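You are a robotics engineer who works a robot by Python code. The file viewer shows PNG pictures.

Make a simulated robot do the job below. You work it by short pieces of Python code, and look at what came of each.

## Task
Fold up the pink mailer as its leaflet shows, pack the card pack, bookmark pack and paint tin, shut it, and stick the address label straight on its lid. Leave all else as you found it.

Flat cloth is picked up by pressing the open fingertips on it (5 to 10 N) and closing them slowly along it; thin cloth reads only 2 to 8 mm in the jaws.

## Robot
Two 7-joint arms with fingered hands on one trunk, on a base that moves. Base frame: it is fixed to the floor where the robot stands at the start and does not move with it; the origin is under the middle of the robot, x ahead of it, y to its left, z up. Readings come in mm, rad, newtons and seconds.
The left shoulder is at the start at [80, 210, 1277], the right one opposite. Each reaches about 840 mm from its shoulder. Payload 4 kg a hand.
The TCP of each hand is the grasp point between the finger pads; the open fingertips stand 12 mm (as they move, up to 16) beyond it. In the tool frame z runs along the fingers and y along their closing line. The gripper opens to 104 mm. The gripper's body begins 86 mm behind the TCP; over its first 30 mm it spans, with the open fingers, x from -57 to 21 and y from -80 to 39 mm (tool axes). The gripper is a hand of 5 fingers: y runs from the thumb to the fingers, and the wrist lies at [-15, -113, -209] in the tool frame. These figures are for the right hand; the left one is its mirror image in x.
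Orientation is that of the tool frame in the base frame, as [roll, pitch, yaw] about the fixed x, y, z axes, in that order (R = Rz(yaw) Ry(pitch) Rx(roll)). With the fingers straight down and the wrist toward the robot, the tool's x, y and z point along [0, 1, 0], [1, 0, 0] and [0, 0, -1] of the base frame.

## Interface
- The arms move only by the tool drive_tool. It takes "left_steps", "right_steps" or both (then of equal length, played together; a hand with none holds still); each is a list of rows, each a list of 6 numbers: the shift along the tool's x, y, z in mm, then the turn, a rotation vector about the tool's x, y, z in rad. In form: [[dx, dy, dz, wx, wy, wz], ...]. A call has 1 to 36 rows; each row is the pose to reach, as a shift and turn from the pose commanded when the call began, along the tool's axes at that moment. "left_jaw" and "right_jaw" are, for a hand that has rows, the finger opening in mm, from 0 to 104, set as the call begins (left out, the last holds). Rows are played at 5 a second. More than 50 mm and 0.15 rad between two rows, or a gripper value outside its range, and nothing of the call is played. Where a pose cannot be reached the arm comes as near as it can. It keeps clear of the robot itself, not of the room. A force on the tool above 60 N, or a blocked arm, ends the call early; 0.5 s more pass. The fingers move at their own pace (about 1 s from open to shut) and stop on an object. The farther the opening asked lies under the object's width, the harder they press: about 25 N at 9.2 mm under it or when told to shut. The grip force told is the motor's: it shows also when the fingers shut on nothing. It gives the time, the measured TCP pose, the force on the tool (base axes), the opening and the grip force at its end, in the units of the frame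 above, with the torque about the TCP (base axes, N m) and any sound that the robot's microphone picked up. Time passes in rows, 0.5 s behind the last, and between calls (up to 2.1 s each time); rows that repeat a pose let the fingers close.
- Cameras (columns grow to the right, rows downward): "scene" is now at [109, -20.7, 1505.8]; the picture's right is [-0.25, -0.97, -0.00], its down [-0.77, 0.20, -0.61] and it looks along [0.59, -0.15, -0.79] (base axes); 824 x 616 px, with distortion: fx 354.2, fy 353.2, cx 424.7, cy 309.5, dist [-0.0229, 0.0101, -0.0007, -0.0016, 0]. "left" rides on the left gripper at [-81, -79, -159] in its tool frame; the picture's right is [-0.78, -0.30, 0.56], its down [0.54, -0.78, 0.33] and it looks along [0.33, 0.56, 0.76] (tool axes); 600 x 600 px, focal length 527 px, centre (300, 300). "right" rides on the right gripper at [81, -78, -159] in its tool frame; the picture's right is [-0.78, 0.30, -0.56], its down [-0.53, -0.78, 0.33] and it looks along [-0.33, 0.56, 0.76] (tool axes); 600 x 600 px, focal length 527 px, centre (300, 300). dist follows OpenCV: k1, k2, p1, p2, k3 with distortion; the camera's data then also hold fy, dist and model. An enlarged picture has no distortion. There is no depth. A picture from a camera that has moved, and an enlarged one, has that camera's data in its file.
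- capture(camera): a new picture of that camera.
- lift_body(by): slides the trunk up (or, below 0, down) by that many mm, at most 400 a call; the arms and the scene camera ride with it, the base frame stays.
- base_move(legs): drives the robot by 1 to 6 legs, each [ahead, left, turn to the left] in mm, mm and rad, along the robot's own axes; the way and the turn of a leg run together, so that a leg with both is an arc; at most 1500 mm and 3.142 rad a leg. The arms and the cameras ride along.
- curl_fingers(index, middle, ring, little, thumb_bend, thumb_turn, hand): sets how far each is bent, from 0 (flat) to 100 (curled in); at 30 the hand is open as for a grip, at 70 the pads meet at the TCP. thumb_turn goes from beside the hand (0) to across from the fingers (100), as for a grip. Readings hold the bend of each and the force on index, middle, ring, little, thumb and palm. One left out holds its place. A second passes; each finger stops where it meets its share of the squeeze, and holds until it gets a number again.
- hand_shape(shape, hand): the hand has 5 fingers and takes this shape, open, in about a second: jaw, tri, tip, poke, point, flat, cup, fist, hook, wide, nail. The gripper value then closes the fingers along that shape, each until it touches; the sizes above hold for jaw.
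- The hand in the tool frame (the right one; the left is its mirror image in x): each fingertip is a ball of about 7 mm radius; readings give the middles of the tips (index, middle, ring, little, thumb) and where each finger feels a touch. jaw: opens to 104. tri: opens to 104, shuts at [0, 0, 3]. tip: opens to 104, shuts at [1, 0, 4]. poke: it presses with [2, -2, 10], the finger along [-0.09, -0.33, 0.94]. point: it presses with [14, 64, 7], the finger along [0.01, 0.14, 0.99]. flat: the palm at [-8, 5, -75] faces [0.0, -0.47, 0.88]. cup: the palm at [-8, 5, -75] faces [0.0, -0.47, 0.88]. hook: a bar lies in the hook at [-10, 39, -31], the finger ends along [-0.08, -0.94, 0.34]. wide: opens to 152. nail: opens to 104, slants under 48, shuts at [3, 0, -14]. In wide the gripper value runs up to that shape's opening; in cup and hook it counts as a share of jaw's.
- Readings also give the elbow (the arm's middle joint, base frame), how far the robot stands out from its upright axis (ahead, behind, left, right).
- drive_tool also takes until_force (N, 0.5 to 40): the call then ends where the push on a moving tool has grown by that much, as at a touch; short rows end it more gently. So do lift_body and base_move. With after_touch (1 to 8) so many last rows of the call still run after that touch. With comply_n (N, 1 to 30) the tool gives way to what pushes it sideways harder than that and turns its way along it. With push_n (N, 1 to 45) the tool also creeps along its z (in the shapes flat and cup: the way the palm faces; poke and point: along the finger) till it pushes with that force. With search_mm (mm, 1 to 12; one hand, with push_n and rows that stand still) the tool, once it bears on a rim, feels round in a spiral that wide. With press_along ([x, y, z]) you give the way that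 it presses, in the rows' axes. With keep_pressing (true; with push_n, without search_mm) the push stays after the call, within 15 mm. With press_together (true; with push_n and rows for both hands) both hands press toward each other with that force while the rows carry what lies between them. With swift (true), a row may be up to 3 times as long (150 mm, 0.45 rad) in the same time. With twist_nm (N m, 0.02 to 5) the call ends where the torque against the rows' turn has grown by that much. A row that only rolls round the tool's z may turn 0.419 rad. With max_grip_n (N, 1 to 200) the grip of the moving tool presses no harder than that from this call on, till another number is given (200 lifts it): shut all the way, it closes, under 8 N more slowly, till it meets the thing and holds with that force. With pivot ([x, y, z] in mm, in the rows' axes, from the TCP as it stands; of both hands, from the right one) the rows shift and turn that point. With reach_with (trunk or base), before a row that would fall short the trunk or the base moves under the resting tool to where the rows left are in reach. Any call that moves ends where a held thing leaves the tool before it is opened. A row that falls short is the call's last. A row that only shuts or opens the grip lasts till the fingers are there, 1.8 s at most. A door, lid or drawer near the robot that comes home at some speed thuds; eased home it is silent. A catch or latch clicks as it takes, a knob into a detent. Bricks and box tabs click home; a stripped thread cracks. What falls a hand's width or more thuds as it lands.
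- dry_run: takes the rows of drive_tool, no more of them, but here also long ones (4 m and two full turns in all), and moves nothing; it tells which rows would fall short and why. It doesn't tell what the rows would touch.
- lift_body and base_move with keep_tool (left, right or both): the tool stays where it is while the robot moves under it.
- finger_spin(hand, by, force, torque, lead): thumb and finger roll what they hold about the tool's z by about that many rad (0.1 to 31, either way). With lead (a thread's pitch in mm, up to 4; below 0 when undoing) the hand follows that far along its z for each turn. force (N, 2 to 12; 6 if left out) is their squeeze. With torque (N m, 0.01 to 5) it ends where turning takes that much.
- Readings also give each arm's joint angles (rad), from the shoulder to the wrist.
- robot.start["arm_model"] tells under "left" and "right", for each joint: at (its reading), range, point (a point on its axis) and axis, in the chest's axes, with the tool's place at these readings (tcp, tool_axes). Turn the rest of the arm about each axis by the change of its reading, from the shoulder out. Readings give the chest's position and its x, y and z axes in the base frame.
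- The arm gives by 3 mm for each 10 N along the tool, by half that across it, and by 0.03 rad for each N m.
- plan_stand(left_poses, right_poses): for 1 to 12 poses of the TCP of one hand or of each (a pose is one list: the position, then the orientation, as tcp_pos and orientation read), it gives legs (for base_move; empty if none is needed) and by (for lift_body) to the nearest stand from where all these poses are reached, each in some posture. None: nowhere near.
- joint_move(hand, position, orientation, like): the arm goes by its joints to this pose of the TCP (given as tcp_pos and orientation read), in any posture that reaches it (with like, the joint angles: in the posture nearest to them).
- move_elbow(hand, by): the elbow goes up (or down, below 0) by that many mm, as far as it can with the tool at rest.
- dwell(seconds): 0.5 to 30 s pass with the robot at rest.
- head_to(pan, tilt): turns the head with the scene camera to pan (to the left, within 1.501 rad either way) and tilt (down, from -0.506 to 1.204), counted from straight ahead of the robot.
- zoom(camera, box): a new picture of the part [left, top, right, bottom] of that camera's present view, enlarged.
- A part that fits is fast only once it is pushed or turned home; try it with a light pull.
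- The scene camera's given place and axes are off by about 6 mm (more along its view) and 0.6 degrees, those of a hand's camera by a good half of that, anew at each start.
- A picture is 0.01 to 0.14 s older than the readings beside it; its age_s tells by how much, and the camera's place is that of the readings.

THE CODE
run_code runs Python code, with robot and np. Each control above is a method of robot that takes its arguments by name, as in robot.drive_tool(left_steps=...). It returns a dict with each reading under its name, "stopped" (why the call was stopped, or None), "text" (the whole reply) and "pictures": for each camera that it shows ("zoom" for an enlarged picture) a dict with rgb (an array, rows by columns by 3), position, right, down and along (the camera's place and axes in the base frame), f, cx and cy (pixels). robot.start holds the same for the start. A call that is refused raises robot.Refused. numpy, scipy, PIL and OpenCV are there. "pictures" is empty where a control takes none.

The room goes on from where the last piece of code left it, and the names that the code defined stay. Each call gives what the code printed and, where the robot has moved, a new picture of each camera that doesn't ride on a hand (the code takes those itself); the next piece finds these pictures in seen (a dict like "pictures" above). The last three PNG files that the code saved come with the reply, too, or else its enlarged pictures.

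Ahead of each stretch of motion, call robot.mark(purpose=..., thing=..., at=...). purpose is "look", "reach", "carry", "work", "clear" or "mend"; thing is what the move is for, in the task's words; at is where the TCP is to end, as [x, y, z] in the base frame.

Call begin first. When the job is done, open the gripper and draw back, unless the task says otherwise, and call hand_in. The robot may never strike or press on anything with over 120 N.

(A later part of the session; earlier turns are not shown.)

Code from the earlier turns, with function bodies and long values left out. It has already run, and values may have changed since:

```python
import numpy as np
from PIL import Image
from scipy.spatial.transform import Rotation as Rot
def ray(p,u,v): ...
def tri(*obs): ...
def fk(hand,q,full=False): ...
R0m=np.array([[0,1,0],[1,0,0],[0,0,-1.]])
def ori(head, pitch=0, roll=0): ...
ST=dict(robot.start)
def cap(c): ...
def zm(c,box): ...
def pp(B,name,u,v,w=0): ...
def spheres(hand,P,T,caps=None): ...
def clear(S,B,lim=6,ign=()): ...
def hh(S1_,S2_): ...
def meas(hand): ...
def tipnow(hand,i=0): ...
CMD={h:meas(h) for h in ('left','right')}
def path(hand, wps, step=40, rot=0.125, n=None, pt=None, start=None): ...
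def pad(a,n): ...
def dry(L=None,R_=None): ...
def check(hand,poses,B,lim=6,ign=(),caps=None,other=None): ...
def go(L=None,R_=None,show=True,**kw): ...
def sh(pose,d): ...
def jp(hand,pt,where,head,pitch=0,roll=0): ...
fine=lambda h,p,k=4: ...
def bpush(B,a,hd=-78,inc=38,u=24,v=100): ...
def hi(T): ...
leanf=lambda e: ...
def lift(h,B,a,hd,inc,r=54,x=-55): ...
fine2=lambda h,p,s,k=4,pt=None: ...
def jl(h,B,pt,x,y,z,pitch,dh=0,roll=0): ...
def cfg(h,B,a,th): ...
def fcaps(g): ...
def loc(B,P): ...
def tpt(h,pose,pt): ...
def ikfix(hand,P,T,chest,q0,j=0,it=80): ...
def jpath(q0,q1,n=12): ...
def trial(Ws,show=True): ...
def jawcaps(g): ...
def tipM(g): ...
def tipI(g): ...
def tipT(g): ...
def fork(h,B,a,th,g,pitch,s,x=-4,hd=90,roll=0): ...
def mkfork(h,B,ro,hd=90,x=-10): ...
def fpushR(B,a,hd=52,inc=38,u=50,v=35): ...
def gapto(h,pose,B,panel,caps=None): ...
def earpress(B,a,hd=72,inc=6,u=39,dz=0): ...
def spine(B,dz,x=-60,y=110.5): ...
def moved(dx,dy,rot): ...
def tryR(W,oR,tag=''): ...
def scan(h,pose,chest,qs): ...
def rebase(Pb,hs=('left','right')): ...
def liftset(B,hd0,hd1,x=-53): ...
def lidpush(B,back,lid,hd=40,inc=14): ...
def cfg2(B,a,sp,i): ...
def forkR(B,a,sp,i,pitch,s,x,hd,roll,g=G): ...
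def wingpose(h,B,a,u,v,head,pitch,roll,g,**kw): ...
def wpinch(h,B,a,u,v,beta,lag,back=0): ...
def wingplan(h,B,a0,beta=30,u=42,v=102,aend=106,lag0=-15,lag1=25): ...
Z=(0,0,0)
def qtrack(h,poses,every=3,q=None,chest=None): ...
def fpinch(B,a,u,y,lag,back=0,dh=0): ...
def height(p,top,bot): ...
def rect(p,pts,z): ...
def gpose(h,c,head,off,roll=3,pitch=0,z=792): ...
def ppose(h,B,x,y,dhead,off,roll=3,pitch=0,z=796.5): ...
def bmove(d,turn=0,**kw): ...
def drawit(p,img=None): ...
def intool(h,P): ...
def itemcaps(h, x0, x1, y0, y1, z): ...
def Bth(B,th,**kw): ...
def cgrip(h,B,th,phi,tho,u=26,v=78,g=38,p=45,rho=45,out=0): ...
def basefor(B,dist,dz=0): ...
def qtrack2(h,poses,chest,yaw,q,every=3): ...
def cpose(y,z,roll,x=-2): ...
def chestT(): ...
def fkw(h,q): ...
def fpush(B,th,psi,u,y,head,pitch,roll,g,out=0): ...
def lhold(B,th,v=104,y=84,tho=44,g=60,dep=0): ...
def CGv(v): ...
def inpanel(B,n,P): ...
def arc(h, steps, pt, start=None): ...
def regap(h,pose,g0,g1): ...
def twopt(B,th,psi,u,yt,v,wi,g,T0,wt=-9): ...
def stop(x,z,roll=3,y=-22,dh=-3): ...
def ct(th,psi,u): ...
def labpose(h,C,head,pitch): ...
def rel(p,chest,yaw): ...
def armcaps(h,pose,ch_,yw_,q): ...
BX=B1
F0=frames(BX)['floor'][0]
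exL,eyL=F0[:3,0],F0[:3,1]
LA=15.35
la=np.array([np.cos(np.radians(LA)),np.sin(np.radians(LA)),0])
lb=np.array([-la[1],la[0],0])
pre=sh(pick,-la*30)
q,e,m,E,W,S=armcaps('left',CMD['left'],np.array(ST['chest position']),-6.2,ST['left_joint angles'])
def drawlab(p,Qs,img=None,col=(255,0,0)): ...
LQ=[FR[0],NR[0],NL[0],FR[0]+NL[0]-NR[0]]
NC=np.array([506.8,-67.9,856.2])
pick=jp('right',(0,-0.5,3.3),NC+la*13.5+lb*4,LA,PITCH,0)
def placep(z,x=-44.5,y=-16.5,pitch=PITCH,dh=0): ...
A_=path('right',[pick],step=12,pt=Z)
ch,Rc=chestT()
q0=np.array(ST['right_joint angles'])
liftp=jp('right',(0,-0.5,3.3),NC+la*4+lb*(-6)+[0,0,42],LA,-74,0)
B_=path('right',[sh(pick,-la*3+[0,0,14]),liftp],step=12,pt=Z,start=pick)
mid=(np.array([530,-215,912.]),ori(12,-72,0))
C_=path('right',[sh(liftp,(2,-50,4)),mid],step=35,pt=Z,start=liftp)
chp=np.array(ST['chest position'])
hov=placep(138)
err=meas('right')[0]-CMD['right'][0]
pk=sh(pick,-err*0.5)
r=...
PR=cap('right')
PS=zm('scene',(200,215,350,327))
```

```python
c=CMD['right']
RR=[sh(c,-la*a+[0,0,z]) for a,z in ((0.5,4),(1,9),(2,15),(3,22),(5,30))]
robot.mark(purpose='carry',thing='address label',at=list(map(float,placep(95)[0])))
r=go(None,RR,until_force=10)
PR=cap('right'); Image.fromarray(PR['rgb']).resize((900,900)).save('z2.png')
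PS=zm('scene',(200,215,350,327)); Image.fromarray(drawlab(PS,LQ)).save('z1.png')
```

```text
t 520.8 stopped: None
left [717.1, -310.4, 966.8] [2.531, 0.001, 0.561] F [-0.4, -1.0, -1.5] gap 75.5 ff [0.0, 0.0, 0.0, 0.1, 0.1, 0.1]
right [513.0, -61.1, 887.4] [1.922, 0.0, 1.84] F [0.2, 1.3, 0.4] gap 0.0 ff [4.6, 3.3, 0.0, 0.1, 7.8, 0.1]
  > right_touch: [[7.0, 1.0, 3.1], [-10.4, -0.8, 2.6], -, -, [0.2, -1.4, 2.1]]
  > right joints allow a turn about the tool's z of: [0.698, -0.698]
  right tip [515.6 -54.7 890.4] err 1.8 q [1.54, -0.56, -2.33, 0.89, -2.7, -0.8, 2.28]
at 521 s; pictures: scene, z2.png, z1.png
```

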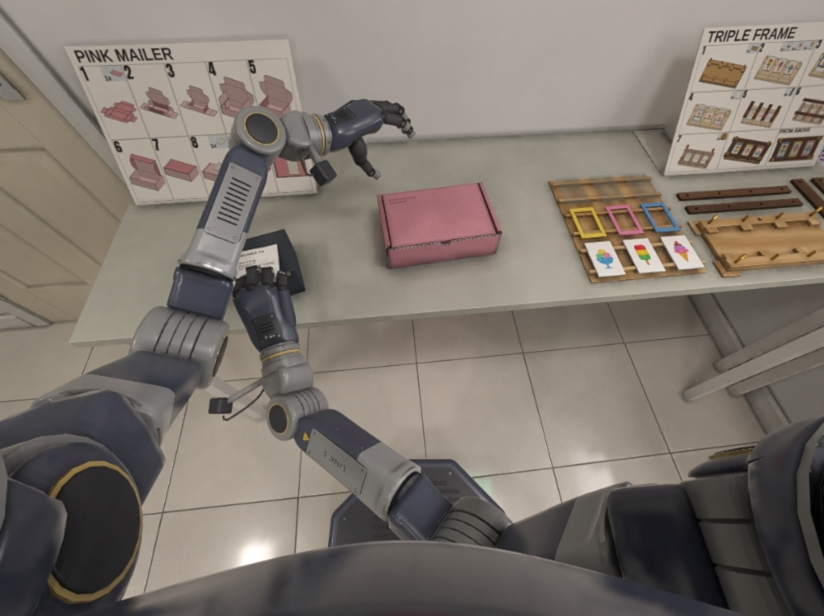

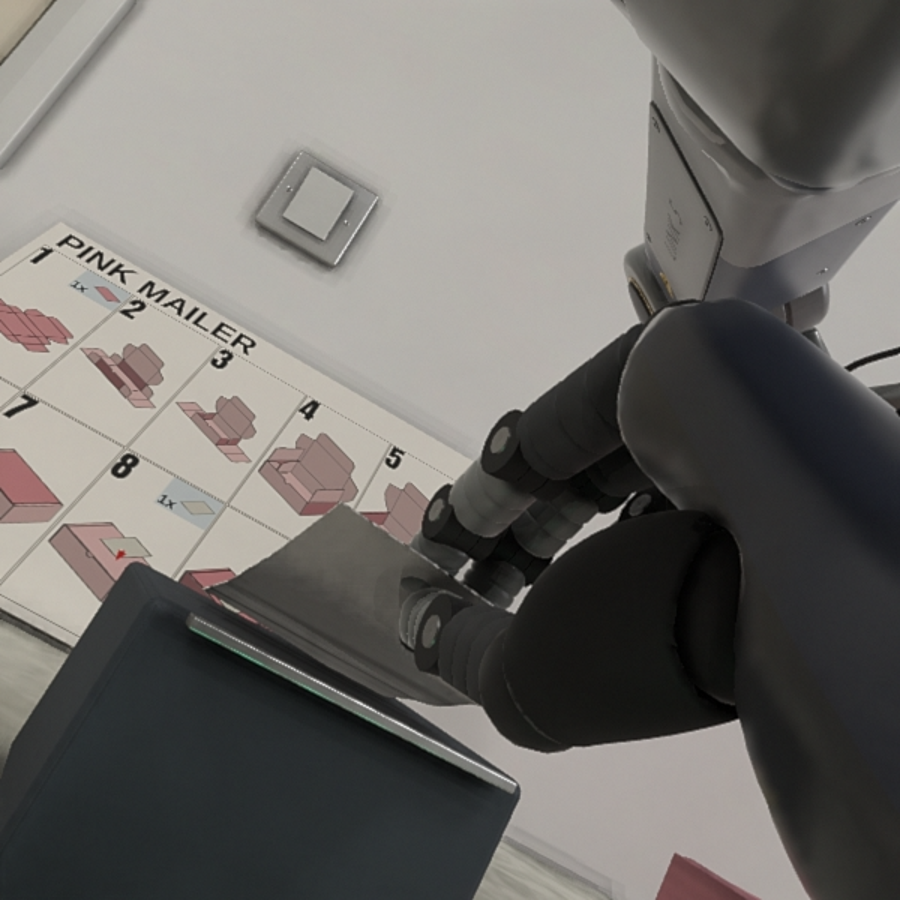

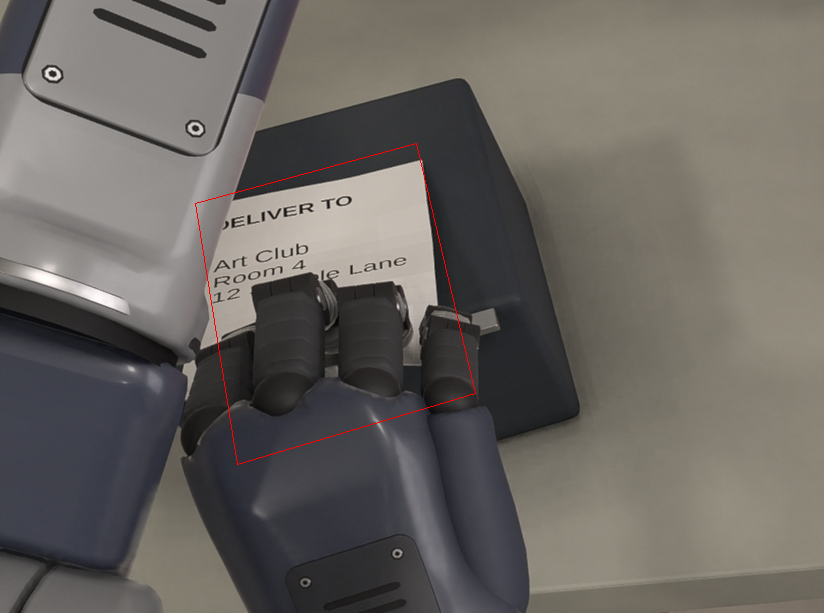

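```python
mid=(np.array([522,-225,930.]),ori(12,-72,0))
RR=path('right',[sh(liftp,(0,-6,0)),sh(liftp,(0,-60,10)),mid],step=26,pt=Z)
dry(None,RR)
r=go(None,RR)
PR=cap('right'); PL=cap('left'); Image.fromarray(np.hstack([PL['rgb'],PR['rgb']])).save('z2.png')
PS=zm('scene',(270,180,440,307)); Image.fromarray(PS['rgb']).save('z1.png')
```

```text
every row is in reach
right fingertips at the last pose, as now bent (base frame): [[525.0, -218.0, 934.0], [528.0, -235.0, 933.0], [527.0, -251.0, 931.0], [521.0, -269.0, 937.0], [522.0, -224.0, 924.0]]
t 522.8 stopped: None
left [716.9, -310.6, 966.8] [2.531, 0.001, 0.561] F [-0.2, -1.3, -1.0] gap 75.5 ff [0.1, 0.0, 0.0, 0.0, 0.1, 0.0]
right [520.2, -224.7, 930.4] [1.884, -0.001, 1.778] F [-0.6, -0.5, -0.3] gap 0.0 ff [4.5, 3.2, 0.0, 0.0, 6.9, 0.0]
  > right_touch: [[6.9, -0.2, 3.2], [-10.8, -1.3, 2.7], -, -, [0.2, -1.8, 2.9]]
  > right joints allow a turn about the tool's z of: [3.665, -5.411]
  right tip [ 523.9 -217.8  933.8] err 1.9 q [1.24, -0.1, -2.09, 1.51, -2.26, -0.63, 2.09]
at 523 s; pictures: scene, z2.png, z1.png
```

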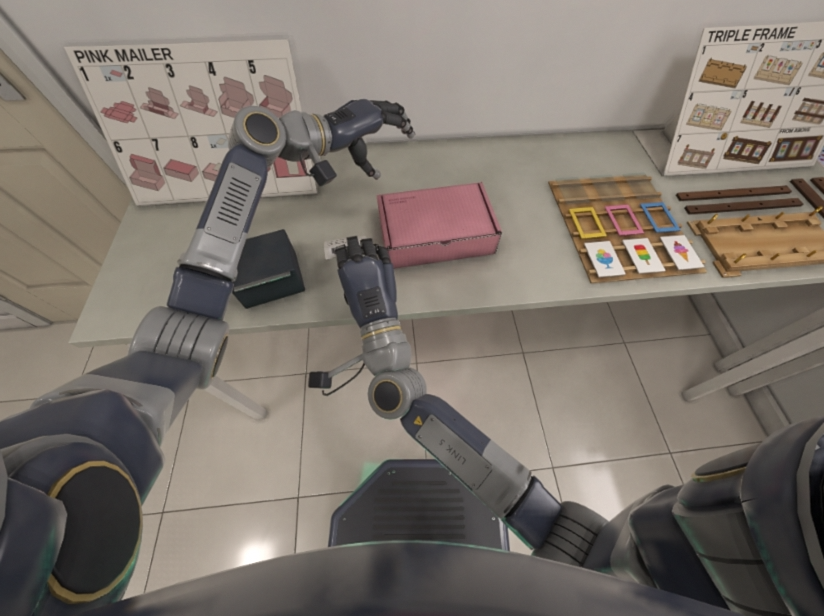

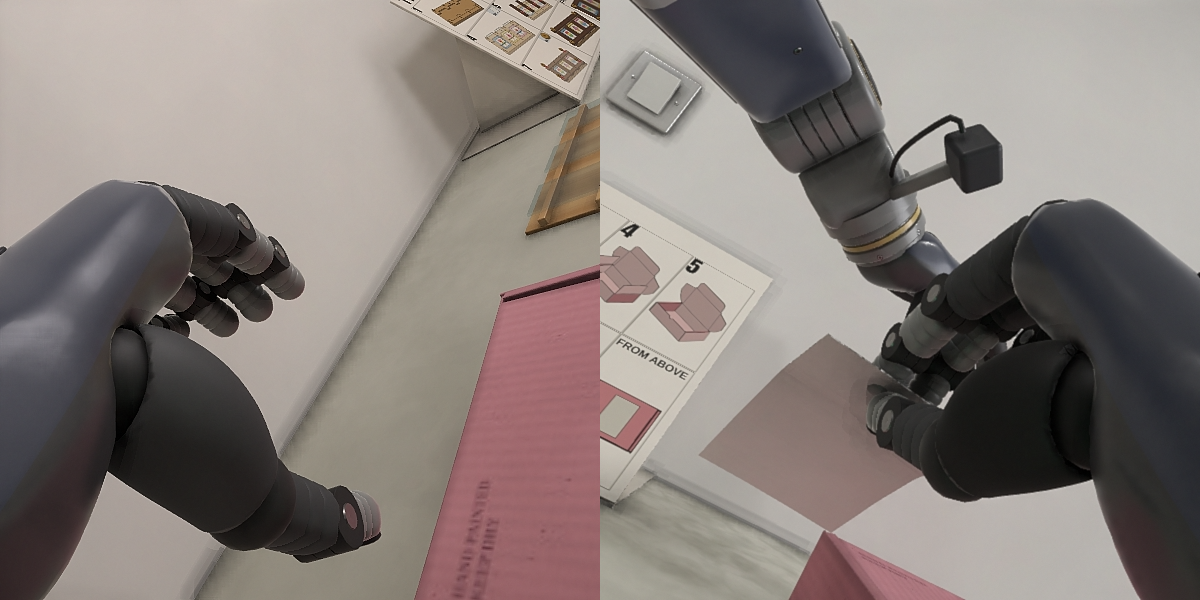

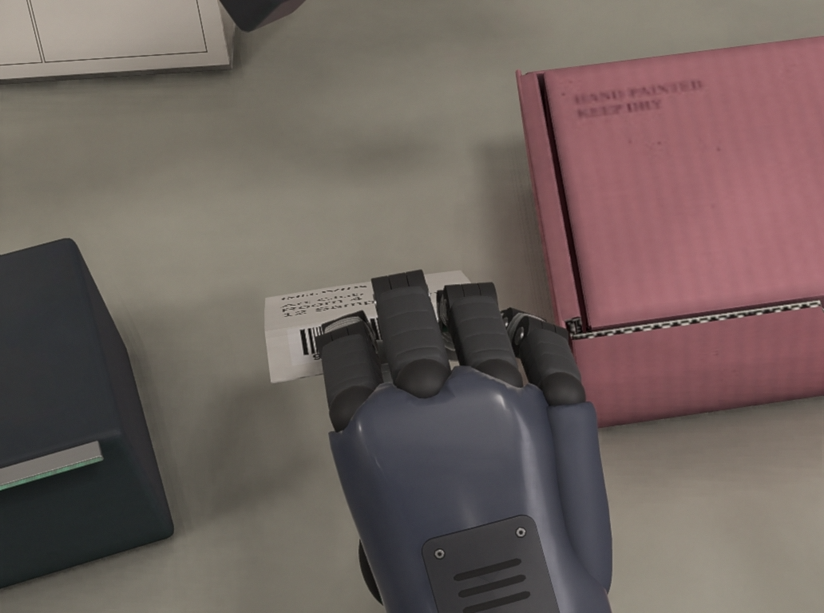

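```python
nl=tri((PS,272,382),(PR,228,334)); fl_=tri((PS,265,298),(PR,100,456)); fr=tri((PS,461,270),(PR,231,532))
for n,p in (('NL',nl),('FL',fl_),('FR',fr)): print(n,np.round(p[0],1),p[1],'tool',intool('right',p[0]),'rel',np.round(p[0]-meas('right')[0],1))
d=fl_[0]-fr[0]; print('far edge heading',np.degrees(np.arctan2(d[1],d[0]))-90,np.linalg.norm(d),'roll',np.degrees(np.arcsin(d[2]/np.linalg.norm(d))))
d=fl_[0]-nl[0]; print('left edge heading',np.degrees(np.arctan2(d[1],d[0])),np.linalg.norm(d),np.degrees(np.arcsin(d[2]/np.linalg.norm(d))))
PR2=zm('right',(70,300,350,560)); Image.fromarray(PR2['rgb']).save('z2.png')
PS2=zm('scene',(315,225,385,277)); Image.fromarray(PS2['rgb']).save('z1.png')
```

```text
NL [ 506.7 -193.5  937.4] [0.1, 0.1] tool [33.3  4.5 -8.7] rel [-13.5  31.2   7. ]
FL [ 598.5 -174.3  875.8] [0.8, 0.8] tool [ 33.2 -25.2  99.6] rel [ 78.3  50.4 -54.6]
FR [ 610.4 -248.7  870.5] [0.1, 0.1] tool [-42.1 -31.3  97.8] rel [ 90.2 -24.  -59.9]
far edge heading 9.117007938657451 75.55819716881233 roll 4.071246429056656
left edge heading 11.858531344353311 112.24287443098082 -33.2747243734524
at 523 s; pictures: z2.png, z1.png
```

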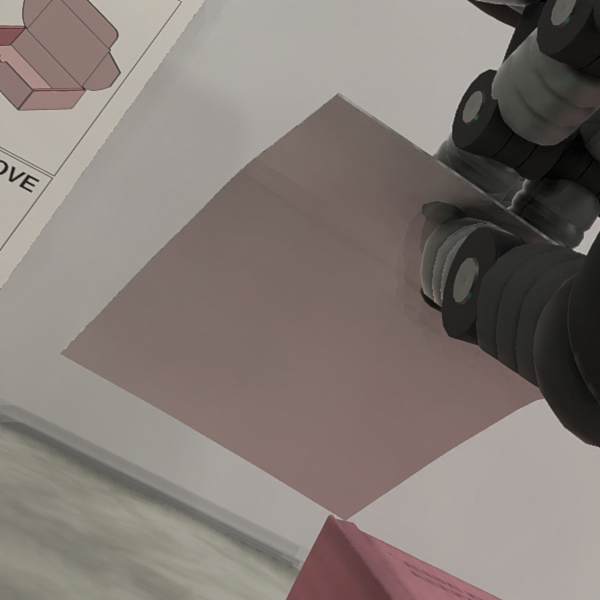

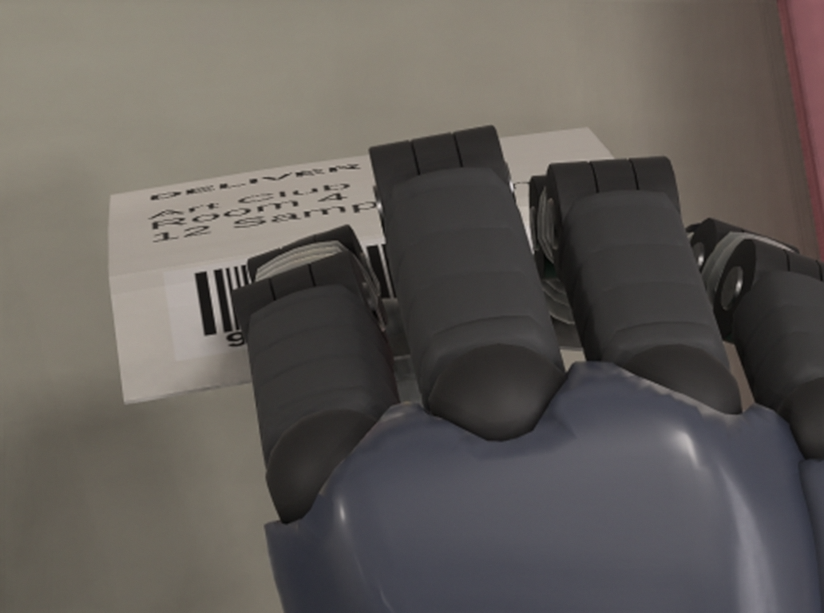

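```python
eT=np.array([75.3,6.1,1.3]); eT/=np.linalg.norm(eT)
def labori(pitch,dh=0):
    T=ori(4.5+dh,pitch,0); a=T@eT; b=Rot.from_euler('z',4.5+dh,degrees=True).apply([0,1,0]); ax=np.cross(a,b)
    return Rot.from_rotvec(ax/np.linalg.norm(ax)*np.arcsin(np.linalg.norm(ax))).as_matrix()@T
PIN=np.array([-4.5,-1.0,3.0])   # label centre line at the pinch, tool frame
FE=np.array([-4.45,-28.3,98.7])
def lay(x,z,y=-20.5,pitch=-72,dh=0):
    T=labori(pitch,dh); return pp(BX,'floor',x,y,z)-T@PIN,T
p=lay(0,150); print('far edge rel',loc(BX,p[0]+p[1]@FE)-[0,-20.5,150]); print('lid top z',[round(loc(BX,pp(BX,'lid',v,0,-1.5))[2],1) for v in (15,72,130)],loc(BX,pp(BX,'lid',72.5,0,0)))
hov=lay(-27,142)
RR=path('right',[(np.array([590,-330,940.]),ori(7,-72,-2)),hov],step=35,pt=Z)
LAY=[lay(-26,127),lay(-33,115),lay(-39,103),lay(-43,94)]
dry(None,RR+LAY); check('right',RR+LAY,BX,lim=10,caps=jawcaps(0),other=CMD['left']+(jawcaps(76),))
```

```text
far edge rel [ 82.6  -0.4 -55.5]
lid top z [np.float64(69.1), np.float64(67.8), np.float64(66.6)] [-0.8  0.  66.3]
right hand would fall short: row 5, 6, 7, 8, 9, 10, 11 (row 5: joint 1, 5 at its end (1 is at the shoulder); short by 5.0 mm and 0.0 rad; another posture of the arm reaches the last pose; with reach_with the robot looks for a place from which the rows are in reach)
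right fingertips at the last pose, as now bent (base frame): [[638.0, -408.0, 882.0], [639.0, -425.0, 882.0], [636.0, -442.0, 882.0], [628.0, -459.0, 888.0], [633.0, -415.0, 872.0]]
right 11 rows; near: {('thumb', 'front'): (2.9, 10), ('ttip', 'lid'): (5.3, 10), ('thumb', 'lid'): (3.3, 10), ('ttip', 'flap'): (8.5, 10), ('thumb', 'flap'): (4.9, 10)} ('other hand', (55, 'fing', 'cam', 0))
at 523 s; pictures: scene
```

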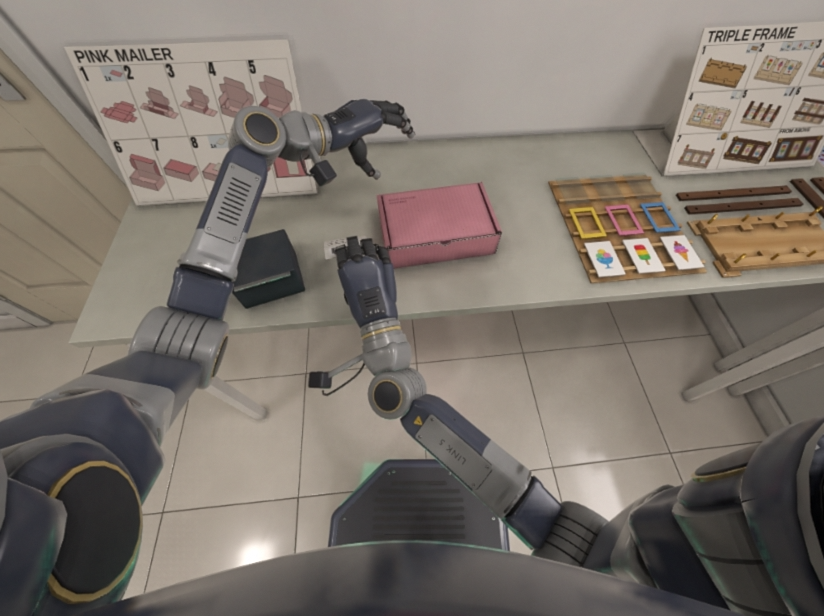

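```python
cands={'a':[(np.array([525,-330,935.]),ori(9,-72,-2)),(np.array([575,-410,935.]),ori(6,-72,-4)),hov],
'b':[(np.array([510,-340,940.]),ori(9,-68,-2)),(np.array([540,-420,940.]),ori(6,-68,-4)),hov]}
for k_,w in cands.items():
    RR=path('right',w,step=35,pt=Z); print(k_,len(RR)); dry(None,RR+LAY)
q0=np.array(ST['right_joint angles']); ch,Rc=chestT()
for tgt in (hov,sh(hov,(-50,60,15))):
  for q2 in (0.3,0.5):
    q1,e=ikfix('right',Rc.T@(tgt[0]-ch),Rc.T@tgt[1],[0,0,0],[1.0,q2,-1.8,1.6,-1.5,-0.8,2.0],j=1)
    ps=[fkw('right',q0+(q1-q0)*t) for t in np.linspace(0,1,13)]
    print(np.round(q1,2),round(e,1),[np.round(p[0]).tolist() for p in ps[::2]])
```

```text
a 8
every row is in reach
right fingertips at the last pose, as now bent (base frame): [[638.0, -408.0, 882.0], [639.0, -425.0, 882.0], [636.0, -442.0, 882.0], [628.0, -459.0, 888.0], [633.0, -415.0, 872.0]]
b 9
every row is in reach
right fingertips at the last pose, as now bent (base frame): [[638.0, -408.0, 882.0], [639.0, -425.0, 882.0], [636.0, -442.0, 882.0], [628.0, -459.0, 888.0], [633.0, -415.0, 872.0]]
[ 0.6  0.3 -1.1  1.4 -2.4 -0.4  2.5] 0.0 [[518.0, -223.0, 934.0], [533.0, -254.0, 907.0], [552.0, -288.0, 890.0], [574.0, -322.0, 884.0], [598.0, -355.0, 888.0], [623.0, -386.0, 903.0], [649.0, -414.0, 927.0]]
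[ 0.8  0.5 -1.5  1.4 -1.9 -0.6  2.3] 0.0 [[518.0, -223.0, 934.0], [530.0, -255.0, 900.0], [546.0, -290.0, 879.0], [567.0, -326.0, 871.0], [593.0, -360.0, 877.0], [620.0, -390.0, 895.0], [649.0, -414.0, 927.0]]
[ 0.8  0.3 -1.5  1.6 -1.9 -0.6  2. ] 0.0 [[518.0, -223.0, 934.0], [526.0, -247.0, 917.0], [537.0, -272.0, 907.0], [551.0, -296.0, 905.0], [566.0, -318.0, 910.0], [582.0, -338.0, 922.0], [599.0, -354.0, 942.0]]
[ 0.8  0.5 -1.7  1.6 -1.6 -0.8  2. ] 0.0 [[518.0, -223.0, 934.0], [523.0, -249.0, 912.0], [532.0, -276.0, 900.0], [545.0, -301.0, 897.0], [561.0, -323.0, 903.0], [580.0, -342.0, 918.0], [599.0, -354.0, 942.0]]
at 523 s; pictures: scene
```

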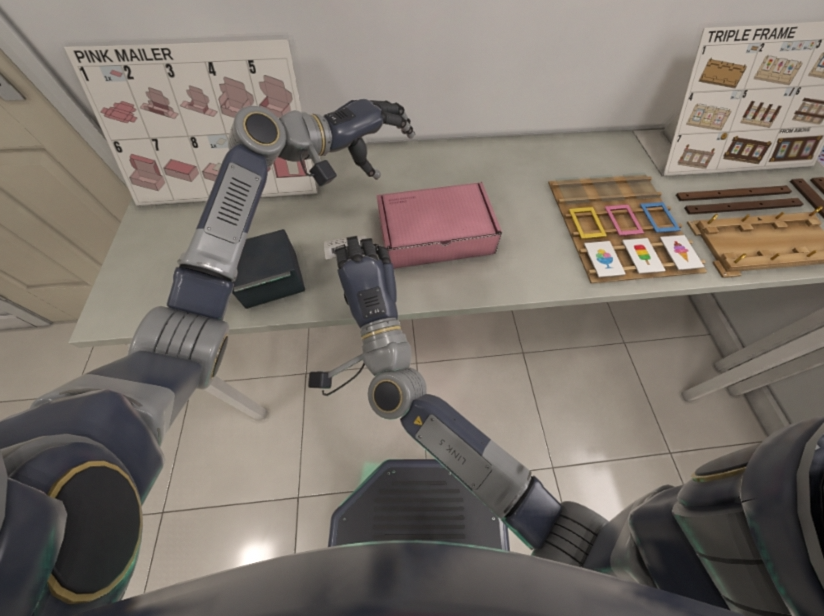

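```python
RR=path('right',cands['b'],step=32,pt=Z)
robot.mark(purpose='carry',thing='address label',at=list(map(float,LAY[-1][0])))
r=go(None,RR)
TQ=[pp(BX,'floor',x,y,68) for x,y in ((56.5,17.5),(56.5,-58.5),(-58,-58.5),(-58,17.5))]
PR=cap('right'); PL=cap('left'); Image.fromarray(np.hstack([drawlab(PL,TQ,col=(0,255,0)),drawlab(PR,TQ,col=(0,255,0))])).save('z2.png')
PS=zm('scene',(365,160,515,272)); Image.fromarray(drawlab(PS,TQ,col=(0,255,0))).save('z1.png')
```

```text
t 525.8 stopped: None
left [717.6, -311.6, 965.7] [2.532, 0.0, 0.561] F [-0.2, 0.1, 0.0] gap 75.5 ff [0.0, 0.1, 0.0, 0.0, 0.0, 0.1]
right [648.9, -415.1, 924.9] [1.887, 0.068, 1.688] F [0.6, 0.3, -0.9] gap 0.0 ff [4.4, 3.2, 0.1, 0.0, 7.3, 0.0]
  > right_touch: [[7.4, 0.4, 2.6], [-9.9, -2.4, 2.9], -, -, [0.9, -1.0, 3.2]]
  > right joints allow a turn about the tool's z of: [5.585, -2.269]
  right tip [ 653.1 -408.3  927.9] err 2.0 q [0.76, 0.6, -1.64, 1.39, -1.75, -0.73, 2.25]
at 526 s; pictures: scene, z2.png, z1.png
```

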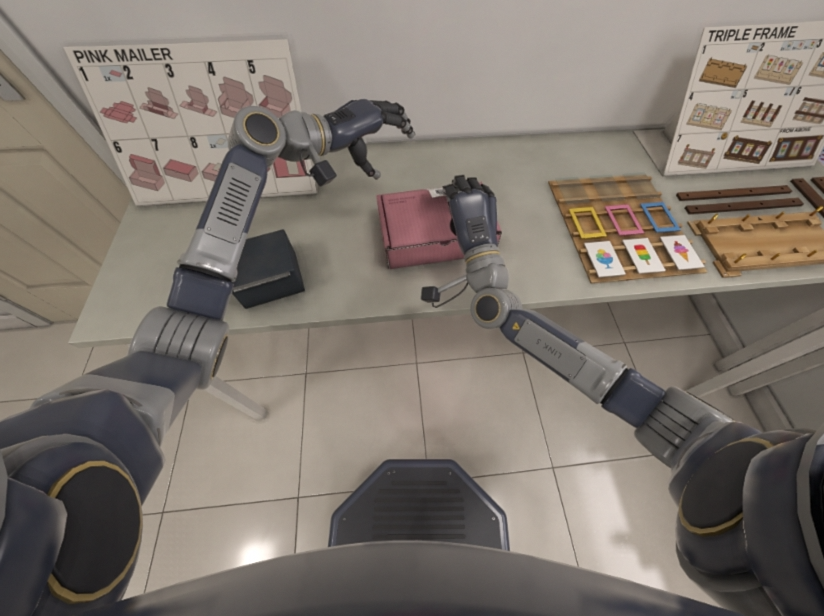

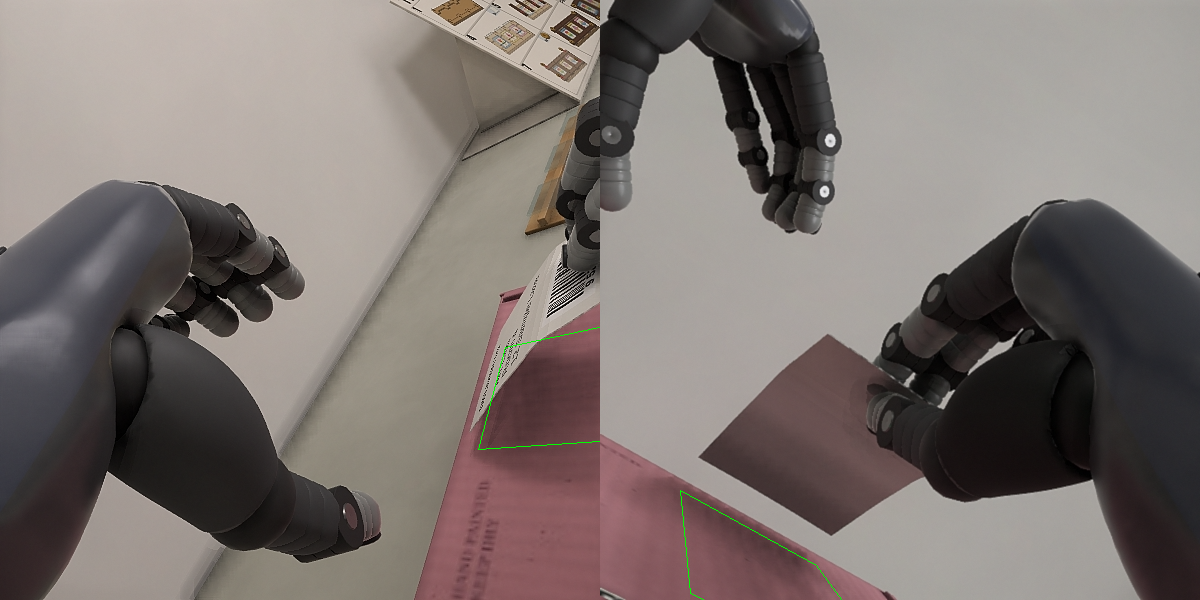

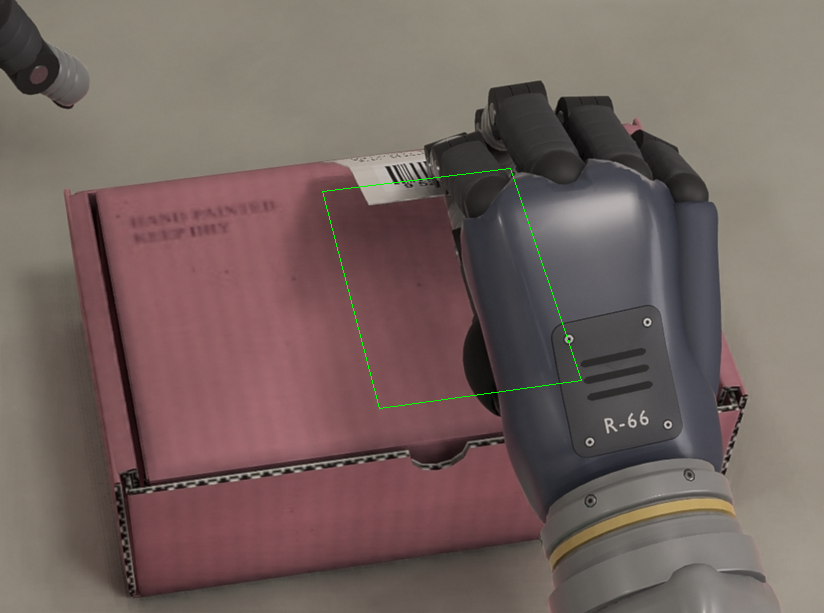

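```python
a=tri((PS,322,162),(PR,99,458),(PL,471,430)); b=tri((PS,369,205),(PR,228,334))
print('FL',np.round(loc(BX,a[0]),1),a[1],'NL',np.round(loc(BX,b[0]),1),b[1],'tool',intool('right',a[0]),intool('right',b[0]))
o,d=ray(PR,231,535); ts=np.arange(200,400,0.1); Pp=o+np.outer(ts,d); dd=np.linalg.norm(Pp-a[0],axis=1); i=np.where(np.diff(np.sign(dd-75.8)))[0]; print([np.round(loc(BX,Pp[j]),1) for j in i])
print('pinch',np.round(loc(BX,meas('right')[0]+meas('right')[1]@PIN),1),'far edge dir by hand',np.round((meas('right')[1]@eT)@F0[:3,:3],3))
```

```text
FL [52.  18.7 84.3] [1.5, 0.6, 1.1] NL [-38.3  19.8 146. ] [0.5, 0.5] tool [ 36.  -26.5  96.7] [36.6  4.2 -8.3]
[array([ -5.4, -30.6,  90. ]), array([ 55.8, -57. ,  83.1])]
pinch [-27.6 -21.4 140.3] far edge dir by hand [0. 1. 0.]
at 526 s; pictures: none, as the robot has not moved
```

```python
Y0=-21.3
LAY=[lay(-25,134,Y0),lay(-25.5,126,Y0),lay(-30,119,Y0),lay(-34.5,111,Y0),lay(-38.5,103,Y0),lay(-41.5,96,Y0)]
def dab(x,y,hgt,head=-66,pitch=-35,g=76): return jp('left',tipT(g),pp(BX,'floor',x,y,68.5+7.5+hgt),head,pitch,0)
for head in (-58,-66,-75):
    p=dab(43,-20,0,head); print(head,hh(spheres('left',*p,jawcaps(76)),spheres('right',*LAY[-1],jawcaps(0))),np.round(armcaps('left',p,np.array(ST['chest position']),-6.2,ST['left_joint angles'])[0],2),clear(spheres('left',*p,jawcaps(76)),BX,10))
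LL=[CMD['left']]+path('left',[dab(46,30,55),dab(43,-20,14)],n=7,pt=Z)
RR=pad(LAY,len(LL)); check('left',LL,BX,lim=8,caps=jawcaps(76),other=[p+(jawcaps(0),) for p in RR]); dry(LL+[dab(43,-20,-2)],RR)
```

```text
-58 (46, 'thumb', 'fing') [-0.1  1.  -0.5  0.6  1.4 -0.6 -1.2] {('ttip', 'lid'): -0.3}
-66 (49, 'thumb', 'fing') [-0.1  1.1 -0.3  0.4  1.5 -0.8 -1.4] {('ttip', 'lid'): -0.3}
-75 (53, 'thumb', 'fing') [-0.1  1.2 -0.2  0.   1.6 -1.  -1.7] {('ttip', 'lid'): -0.3}
left 8 rows; near: {} ('other hand', (53, 'thumb', 'fing', 7))
every row is in reach
left fingertips at the last pose, as now bent (base frame): [[748.0, -484.0, 909.0], [763.0, -477.0, 909.0], [777.0, -469.0, 913.0], [787.0, -455.0, 924.0], [722.0, -412.0, 856.0]]
right fingertips at the last pose, as now bent (base frame): [[640.0, -409.0, 884.0], [640.0, -426.0, 884.0], [638.0, -443.0, 884.0], [630.0, -459.0, 890.0], [635.0, -416.0, 874.0]]
at 526 s; pictures: scene
```

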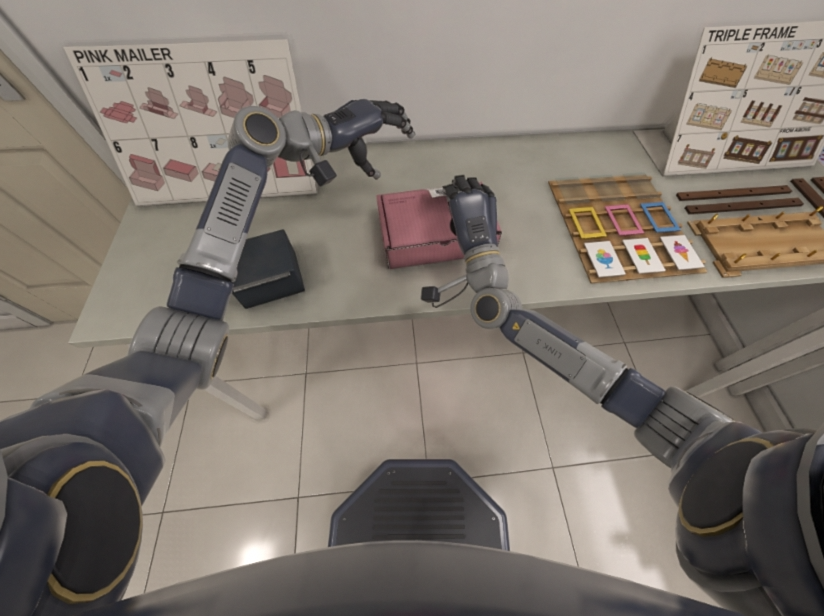

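```python
HD=-56
LL=[CMD['left']]+path('left',[dab(46,30,55,HD),dab(43,-20,14,HD)],n=7,pt=Z)
robot.mark(purpose='carry',thing='address label',at=list(map(float,LAY[-1][0])))
r=go(LL,pad(LAY,len(LL)))
def lookl():
    global PS,PL,PR
    PR=cap('right'); PL=cap('left'); Image.fromarray(np.hstack([drawlab(PL,TQ,col=(0,255,0)),drawlab(PR,TQ,col=(0,255,0))])).save('z2.png')
    PS=zm('scene',(365,160,515,272)); Image.fromarray(drawlab(PS,TQ,col=(0,255,0))).save('z1.png')
lookl()
```

```text
t 528.4 stopped: None
left [742.2, -441.2, 903.0] [2.533, 0.001, 0.59] F [0.0, -0.2, -0.2] gap 75.5 ff [0.0, 0.0, 0.1, 0.0, 0.0, 0.0]
right [636.5, -413.2, 880.7] [1.887, 0.068, 1.688] F [0.7, -0.5, 1.0] gap 0.0 ff [4.4, 3.2, 0.0, 0.1, 7.4, 0.0]
  > right_touch: [[7.2, -0.4, 3.2], [-10.2, -1.6, 2.9], -, -, [-0.4, -1.1, 2.7]]
  > left joints allow a turn about the tool's z of: [0.524, -0.175]
  > right joints allow a turn about the tool's z of: [5.585, -5.061]
  left tip [ 759.3 -478.2  925.8] err 1.7 q [-0.02, 0.96, -0.56, 0.71, 1.4, -0.59, -1.02]
  right tip [ 640.7 -406.4  883.7] err 3.3 q [0.77, 0.58, -1.74, 1.28, -1.84, -0.84, 2.38]
at 528 s; pictures: scene, z2.png, z1.png
```

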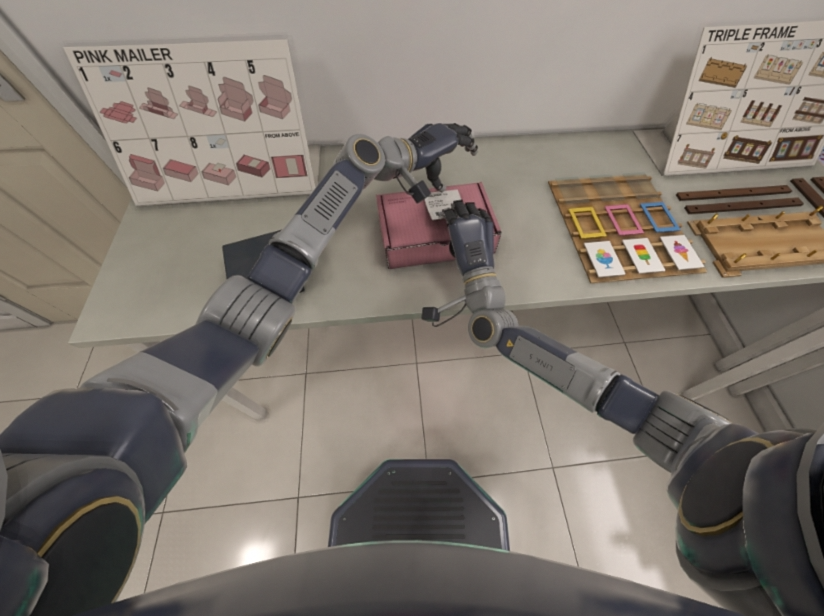

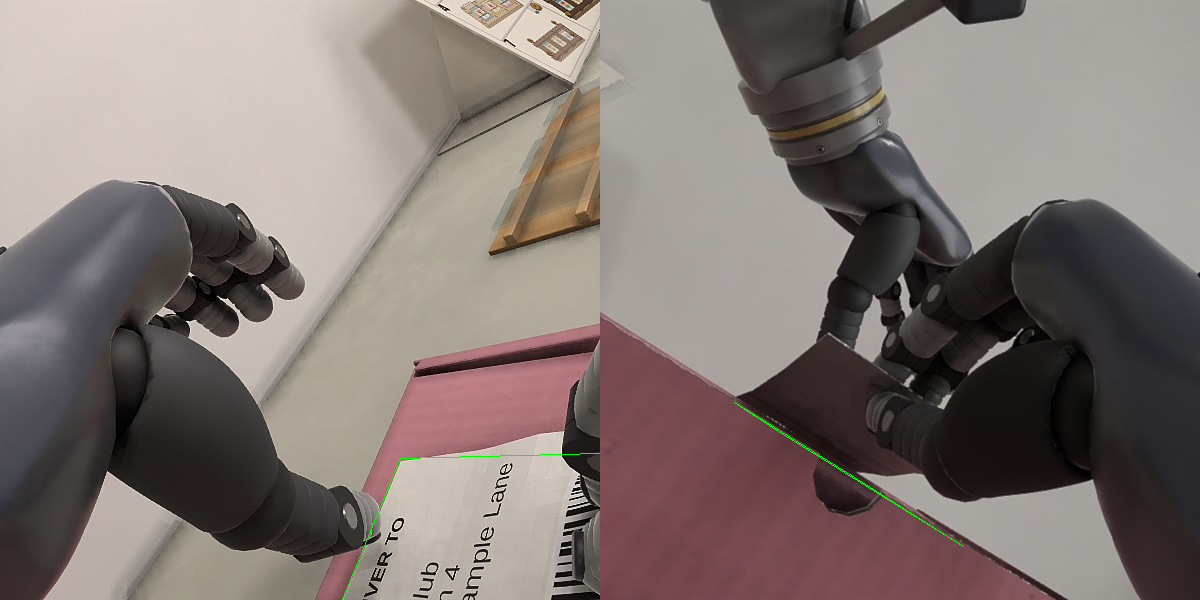

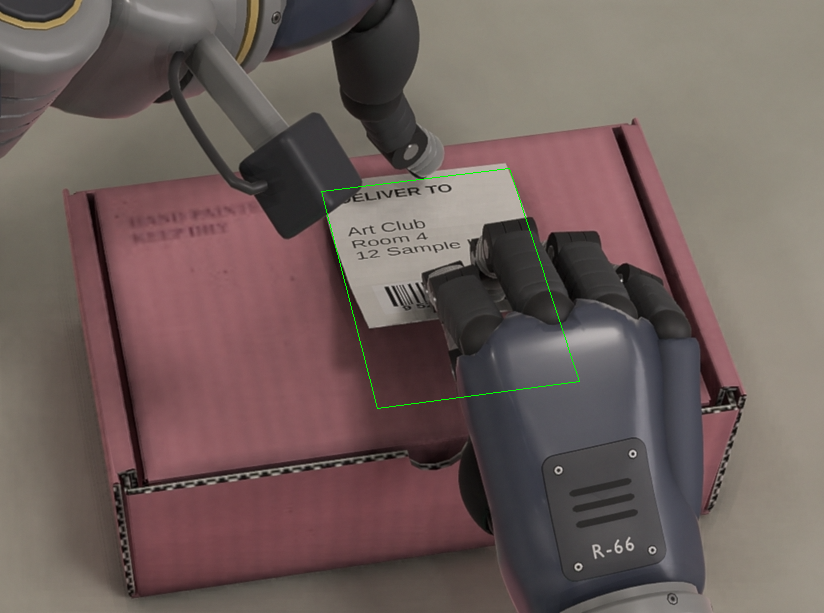

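```python
c=CMD['left']
robot.mark(purpose='work',thing='address label',at=list(map(float,c[0]+[0,0,-15])))
r=go([sh(c,(0,0,-6))]+[sh(c,(0,0,-10))]*6,None,push_n=6,press_along=list(map(float,c[1].T@[0,0,-1])),keep_pressing=True)
print(np.round(loc(BX,tipnow('left',4)),1))
lookl()
```

```text
t 530.3 stopped: None
left [742.8, -442.2, 888.1] [2.537, 0.003, 0.591] F [-1.6, -0.3, 7.1] gap 77.2 ff [0.0, 0.0, 0.0, 0.0, 7.5, 0.0]
right [636.5, -413.0, 880.8] [1.887, 0.069, 1.686] F [1.4, 0.0, -0.9] gap 0.0 ff [3.9, 3.2, 0.0, 0.1, 7.2, 0.0]
  > left_mean force: [-1.27, 1.33, 6.13]
  > left_still pressing with: 6
  > left_touch: [-, -, -, -, [-3.3, -51.9, 10.1]]
  > right_mean force: [0.98, -0.27, -0.43]
  > right_touch: [[6.5, -0.2, 2.5], [-9.9, -1.9, 2.6], -, -, [-0.4, -1.5, 3.2]]
  > left joints allow a turn about the tool's z of: [0.524, -0.175]
  left tip [ 760.  -479.2  910.7] err 3.8 q [-0.04, 0.96, -0.54, 0.67, 1.43, -0.58, -1.08]
[ 42.6 -20.1  76.8]
at 530 s; pictures: scene, z2.png, z1.png
```

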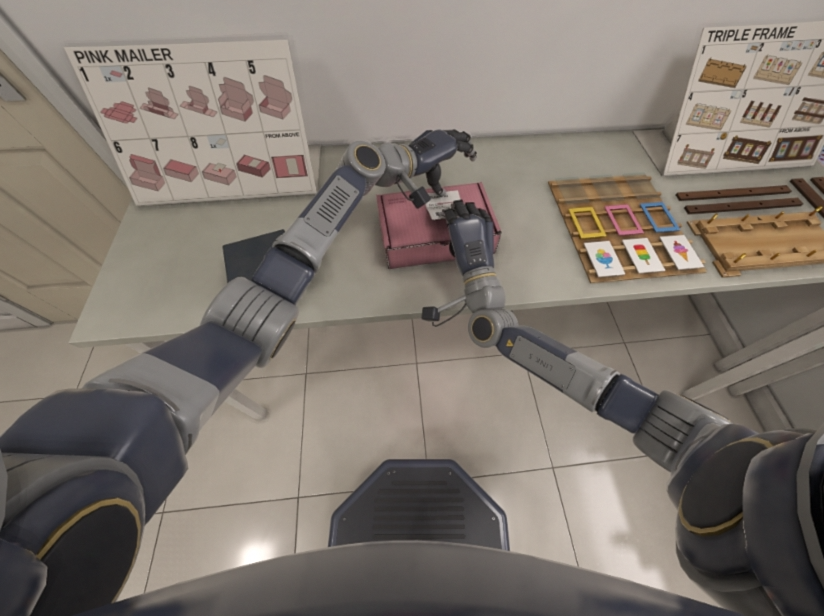

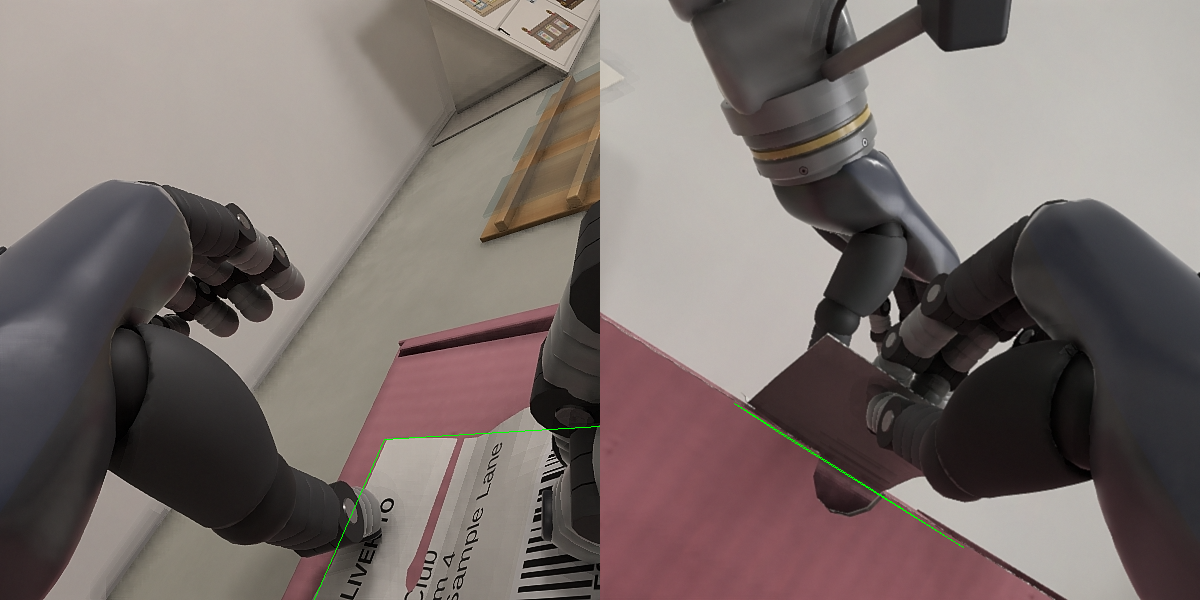

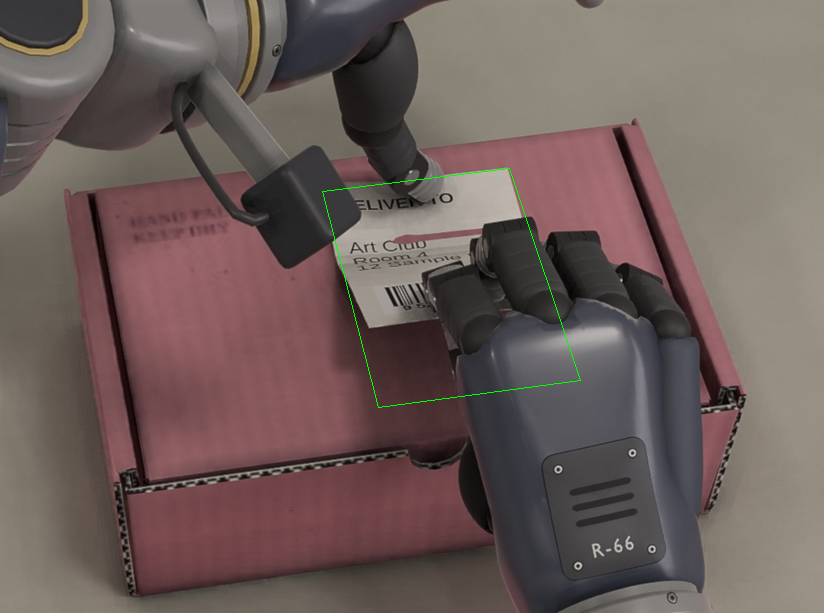

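```python
c=CMD['right']
RR=[sh(c,-exL*3+[0,0,2]),sh(c,-exL*7+[0,0,3]),sh(c,-exL*16+[0,0,3]),sh(c,-exL*30+[0,0,3]),sh(c,-exL*52+[0,0,4]-eyL*8),sh(c,-exL*70+[0,0,10]-eyL*35),sh(c,-exL*78+[0,0,18]-eyL*70)]
check('right',RR,BX,lim=8,caps=jawcaps(22),other=CMD['left']+(jawcaps(76),)); dry(None,RR)
robot.mark(purpose='clear',thing='address label',at=list(map(float,RR[-1][0])))
r=go(None,RR,right_jaw=22)
lookl()
```

```text
right 7 rows; near: {('ttip', 'front'): (2.3, 2), ('thumb', 'front'): (0.3, 2), ('ttip', 'lid'): (3.1, 0), ('thumb', 'lid'): (1.1, 0), ('ttip', 'flap'): (4.5, 0), ('thumb', 'flap'): (2.5, 0)} ('other hand', (44, 'fing', 'cam', 3))
every row is in reach
right fingertips at the last pose, as now bent (base frame): [[566.0, -485.0, 902.0], [568.0, -502.0, 902.0], [565.0, -518.0, 902.0], [557.0, -535.0, 908.0], [563.0, -492.0, 892.0]]
t 532.2 stopped: None
left [741.2, -443.3, 889.3] [2.537, 0.006, 0.589] F [-2.8, -0.7, 7.1] gap 78.9 ff [0.1, 0.0, 0.0, 0.0, 7.1, 0.1]
right [562.6, -487.9, 900.4] [1.886, 0.068, 1.687] F [-0.2, 0.0, -0.2] gap 23.8 ff [0.0, 0.0, 0.0, 0.1, 1.0, 0.0]
  > left_still pressing with: 6
  > left_touch: [-, -, -, -, [-4.4, -52.7, 11.0]]
  > right_touch: [-, -, -, -, [-0.8, -13.7, 2.9]]
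  > right joints allow a turn about the tool's z of: [2.967, -2.269]
  right tip [ 571.4 -480.   916.4] err 4.4 q [1.31, 0.72, -2.17, 1.58, -1.88, -0.85, 2.44]
at 532 s; pictures: scene, z2.png, z1.png
```

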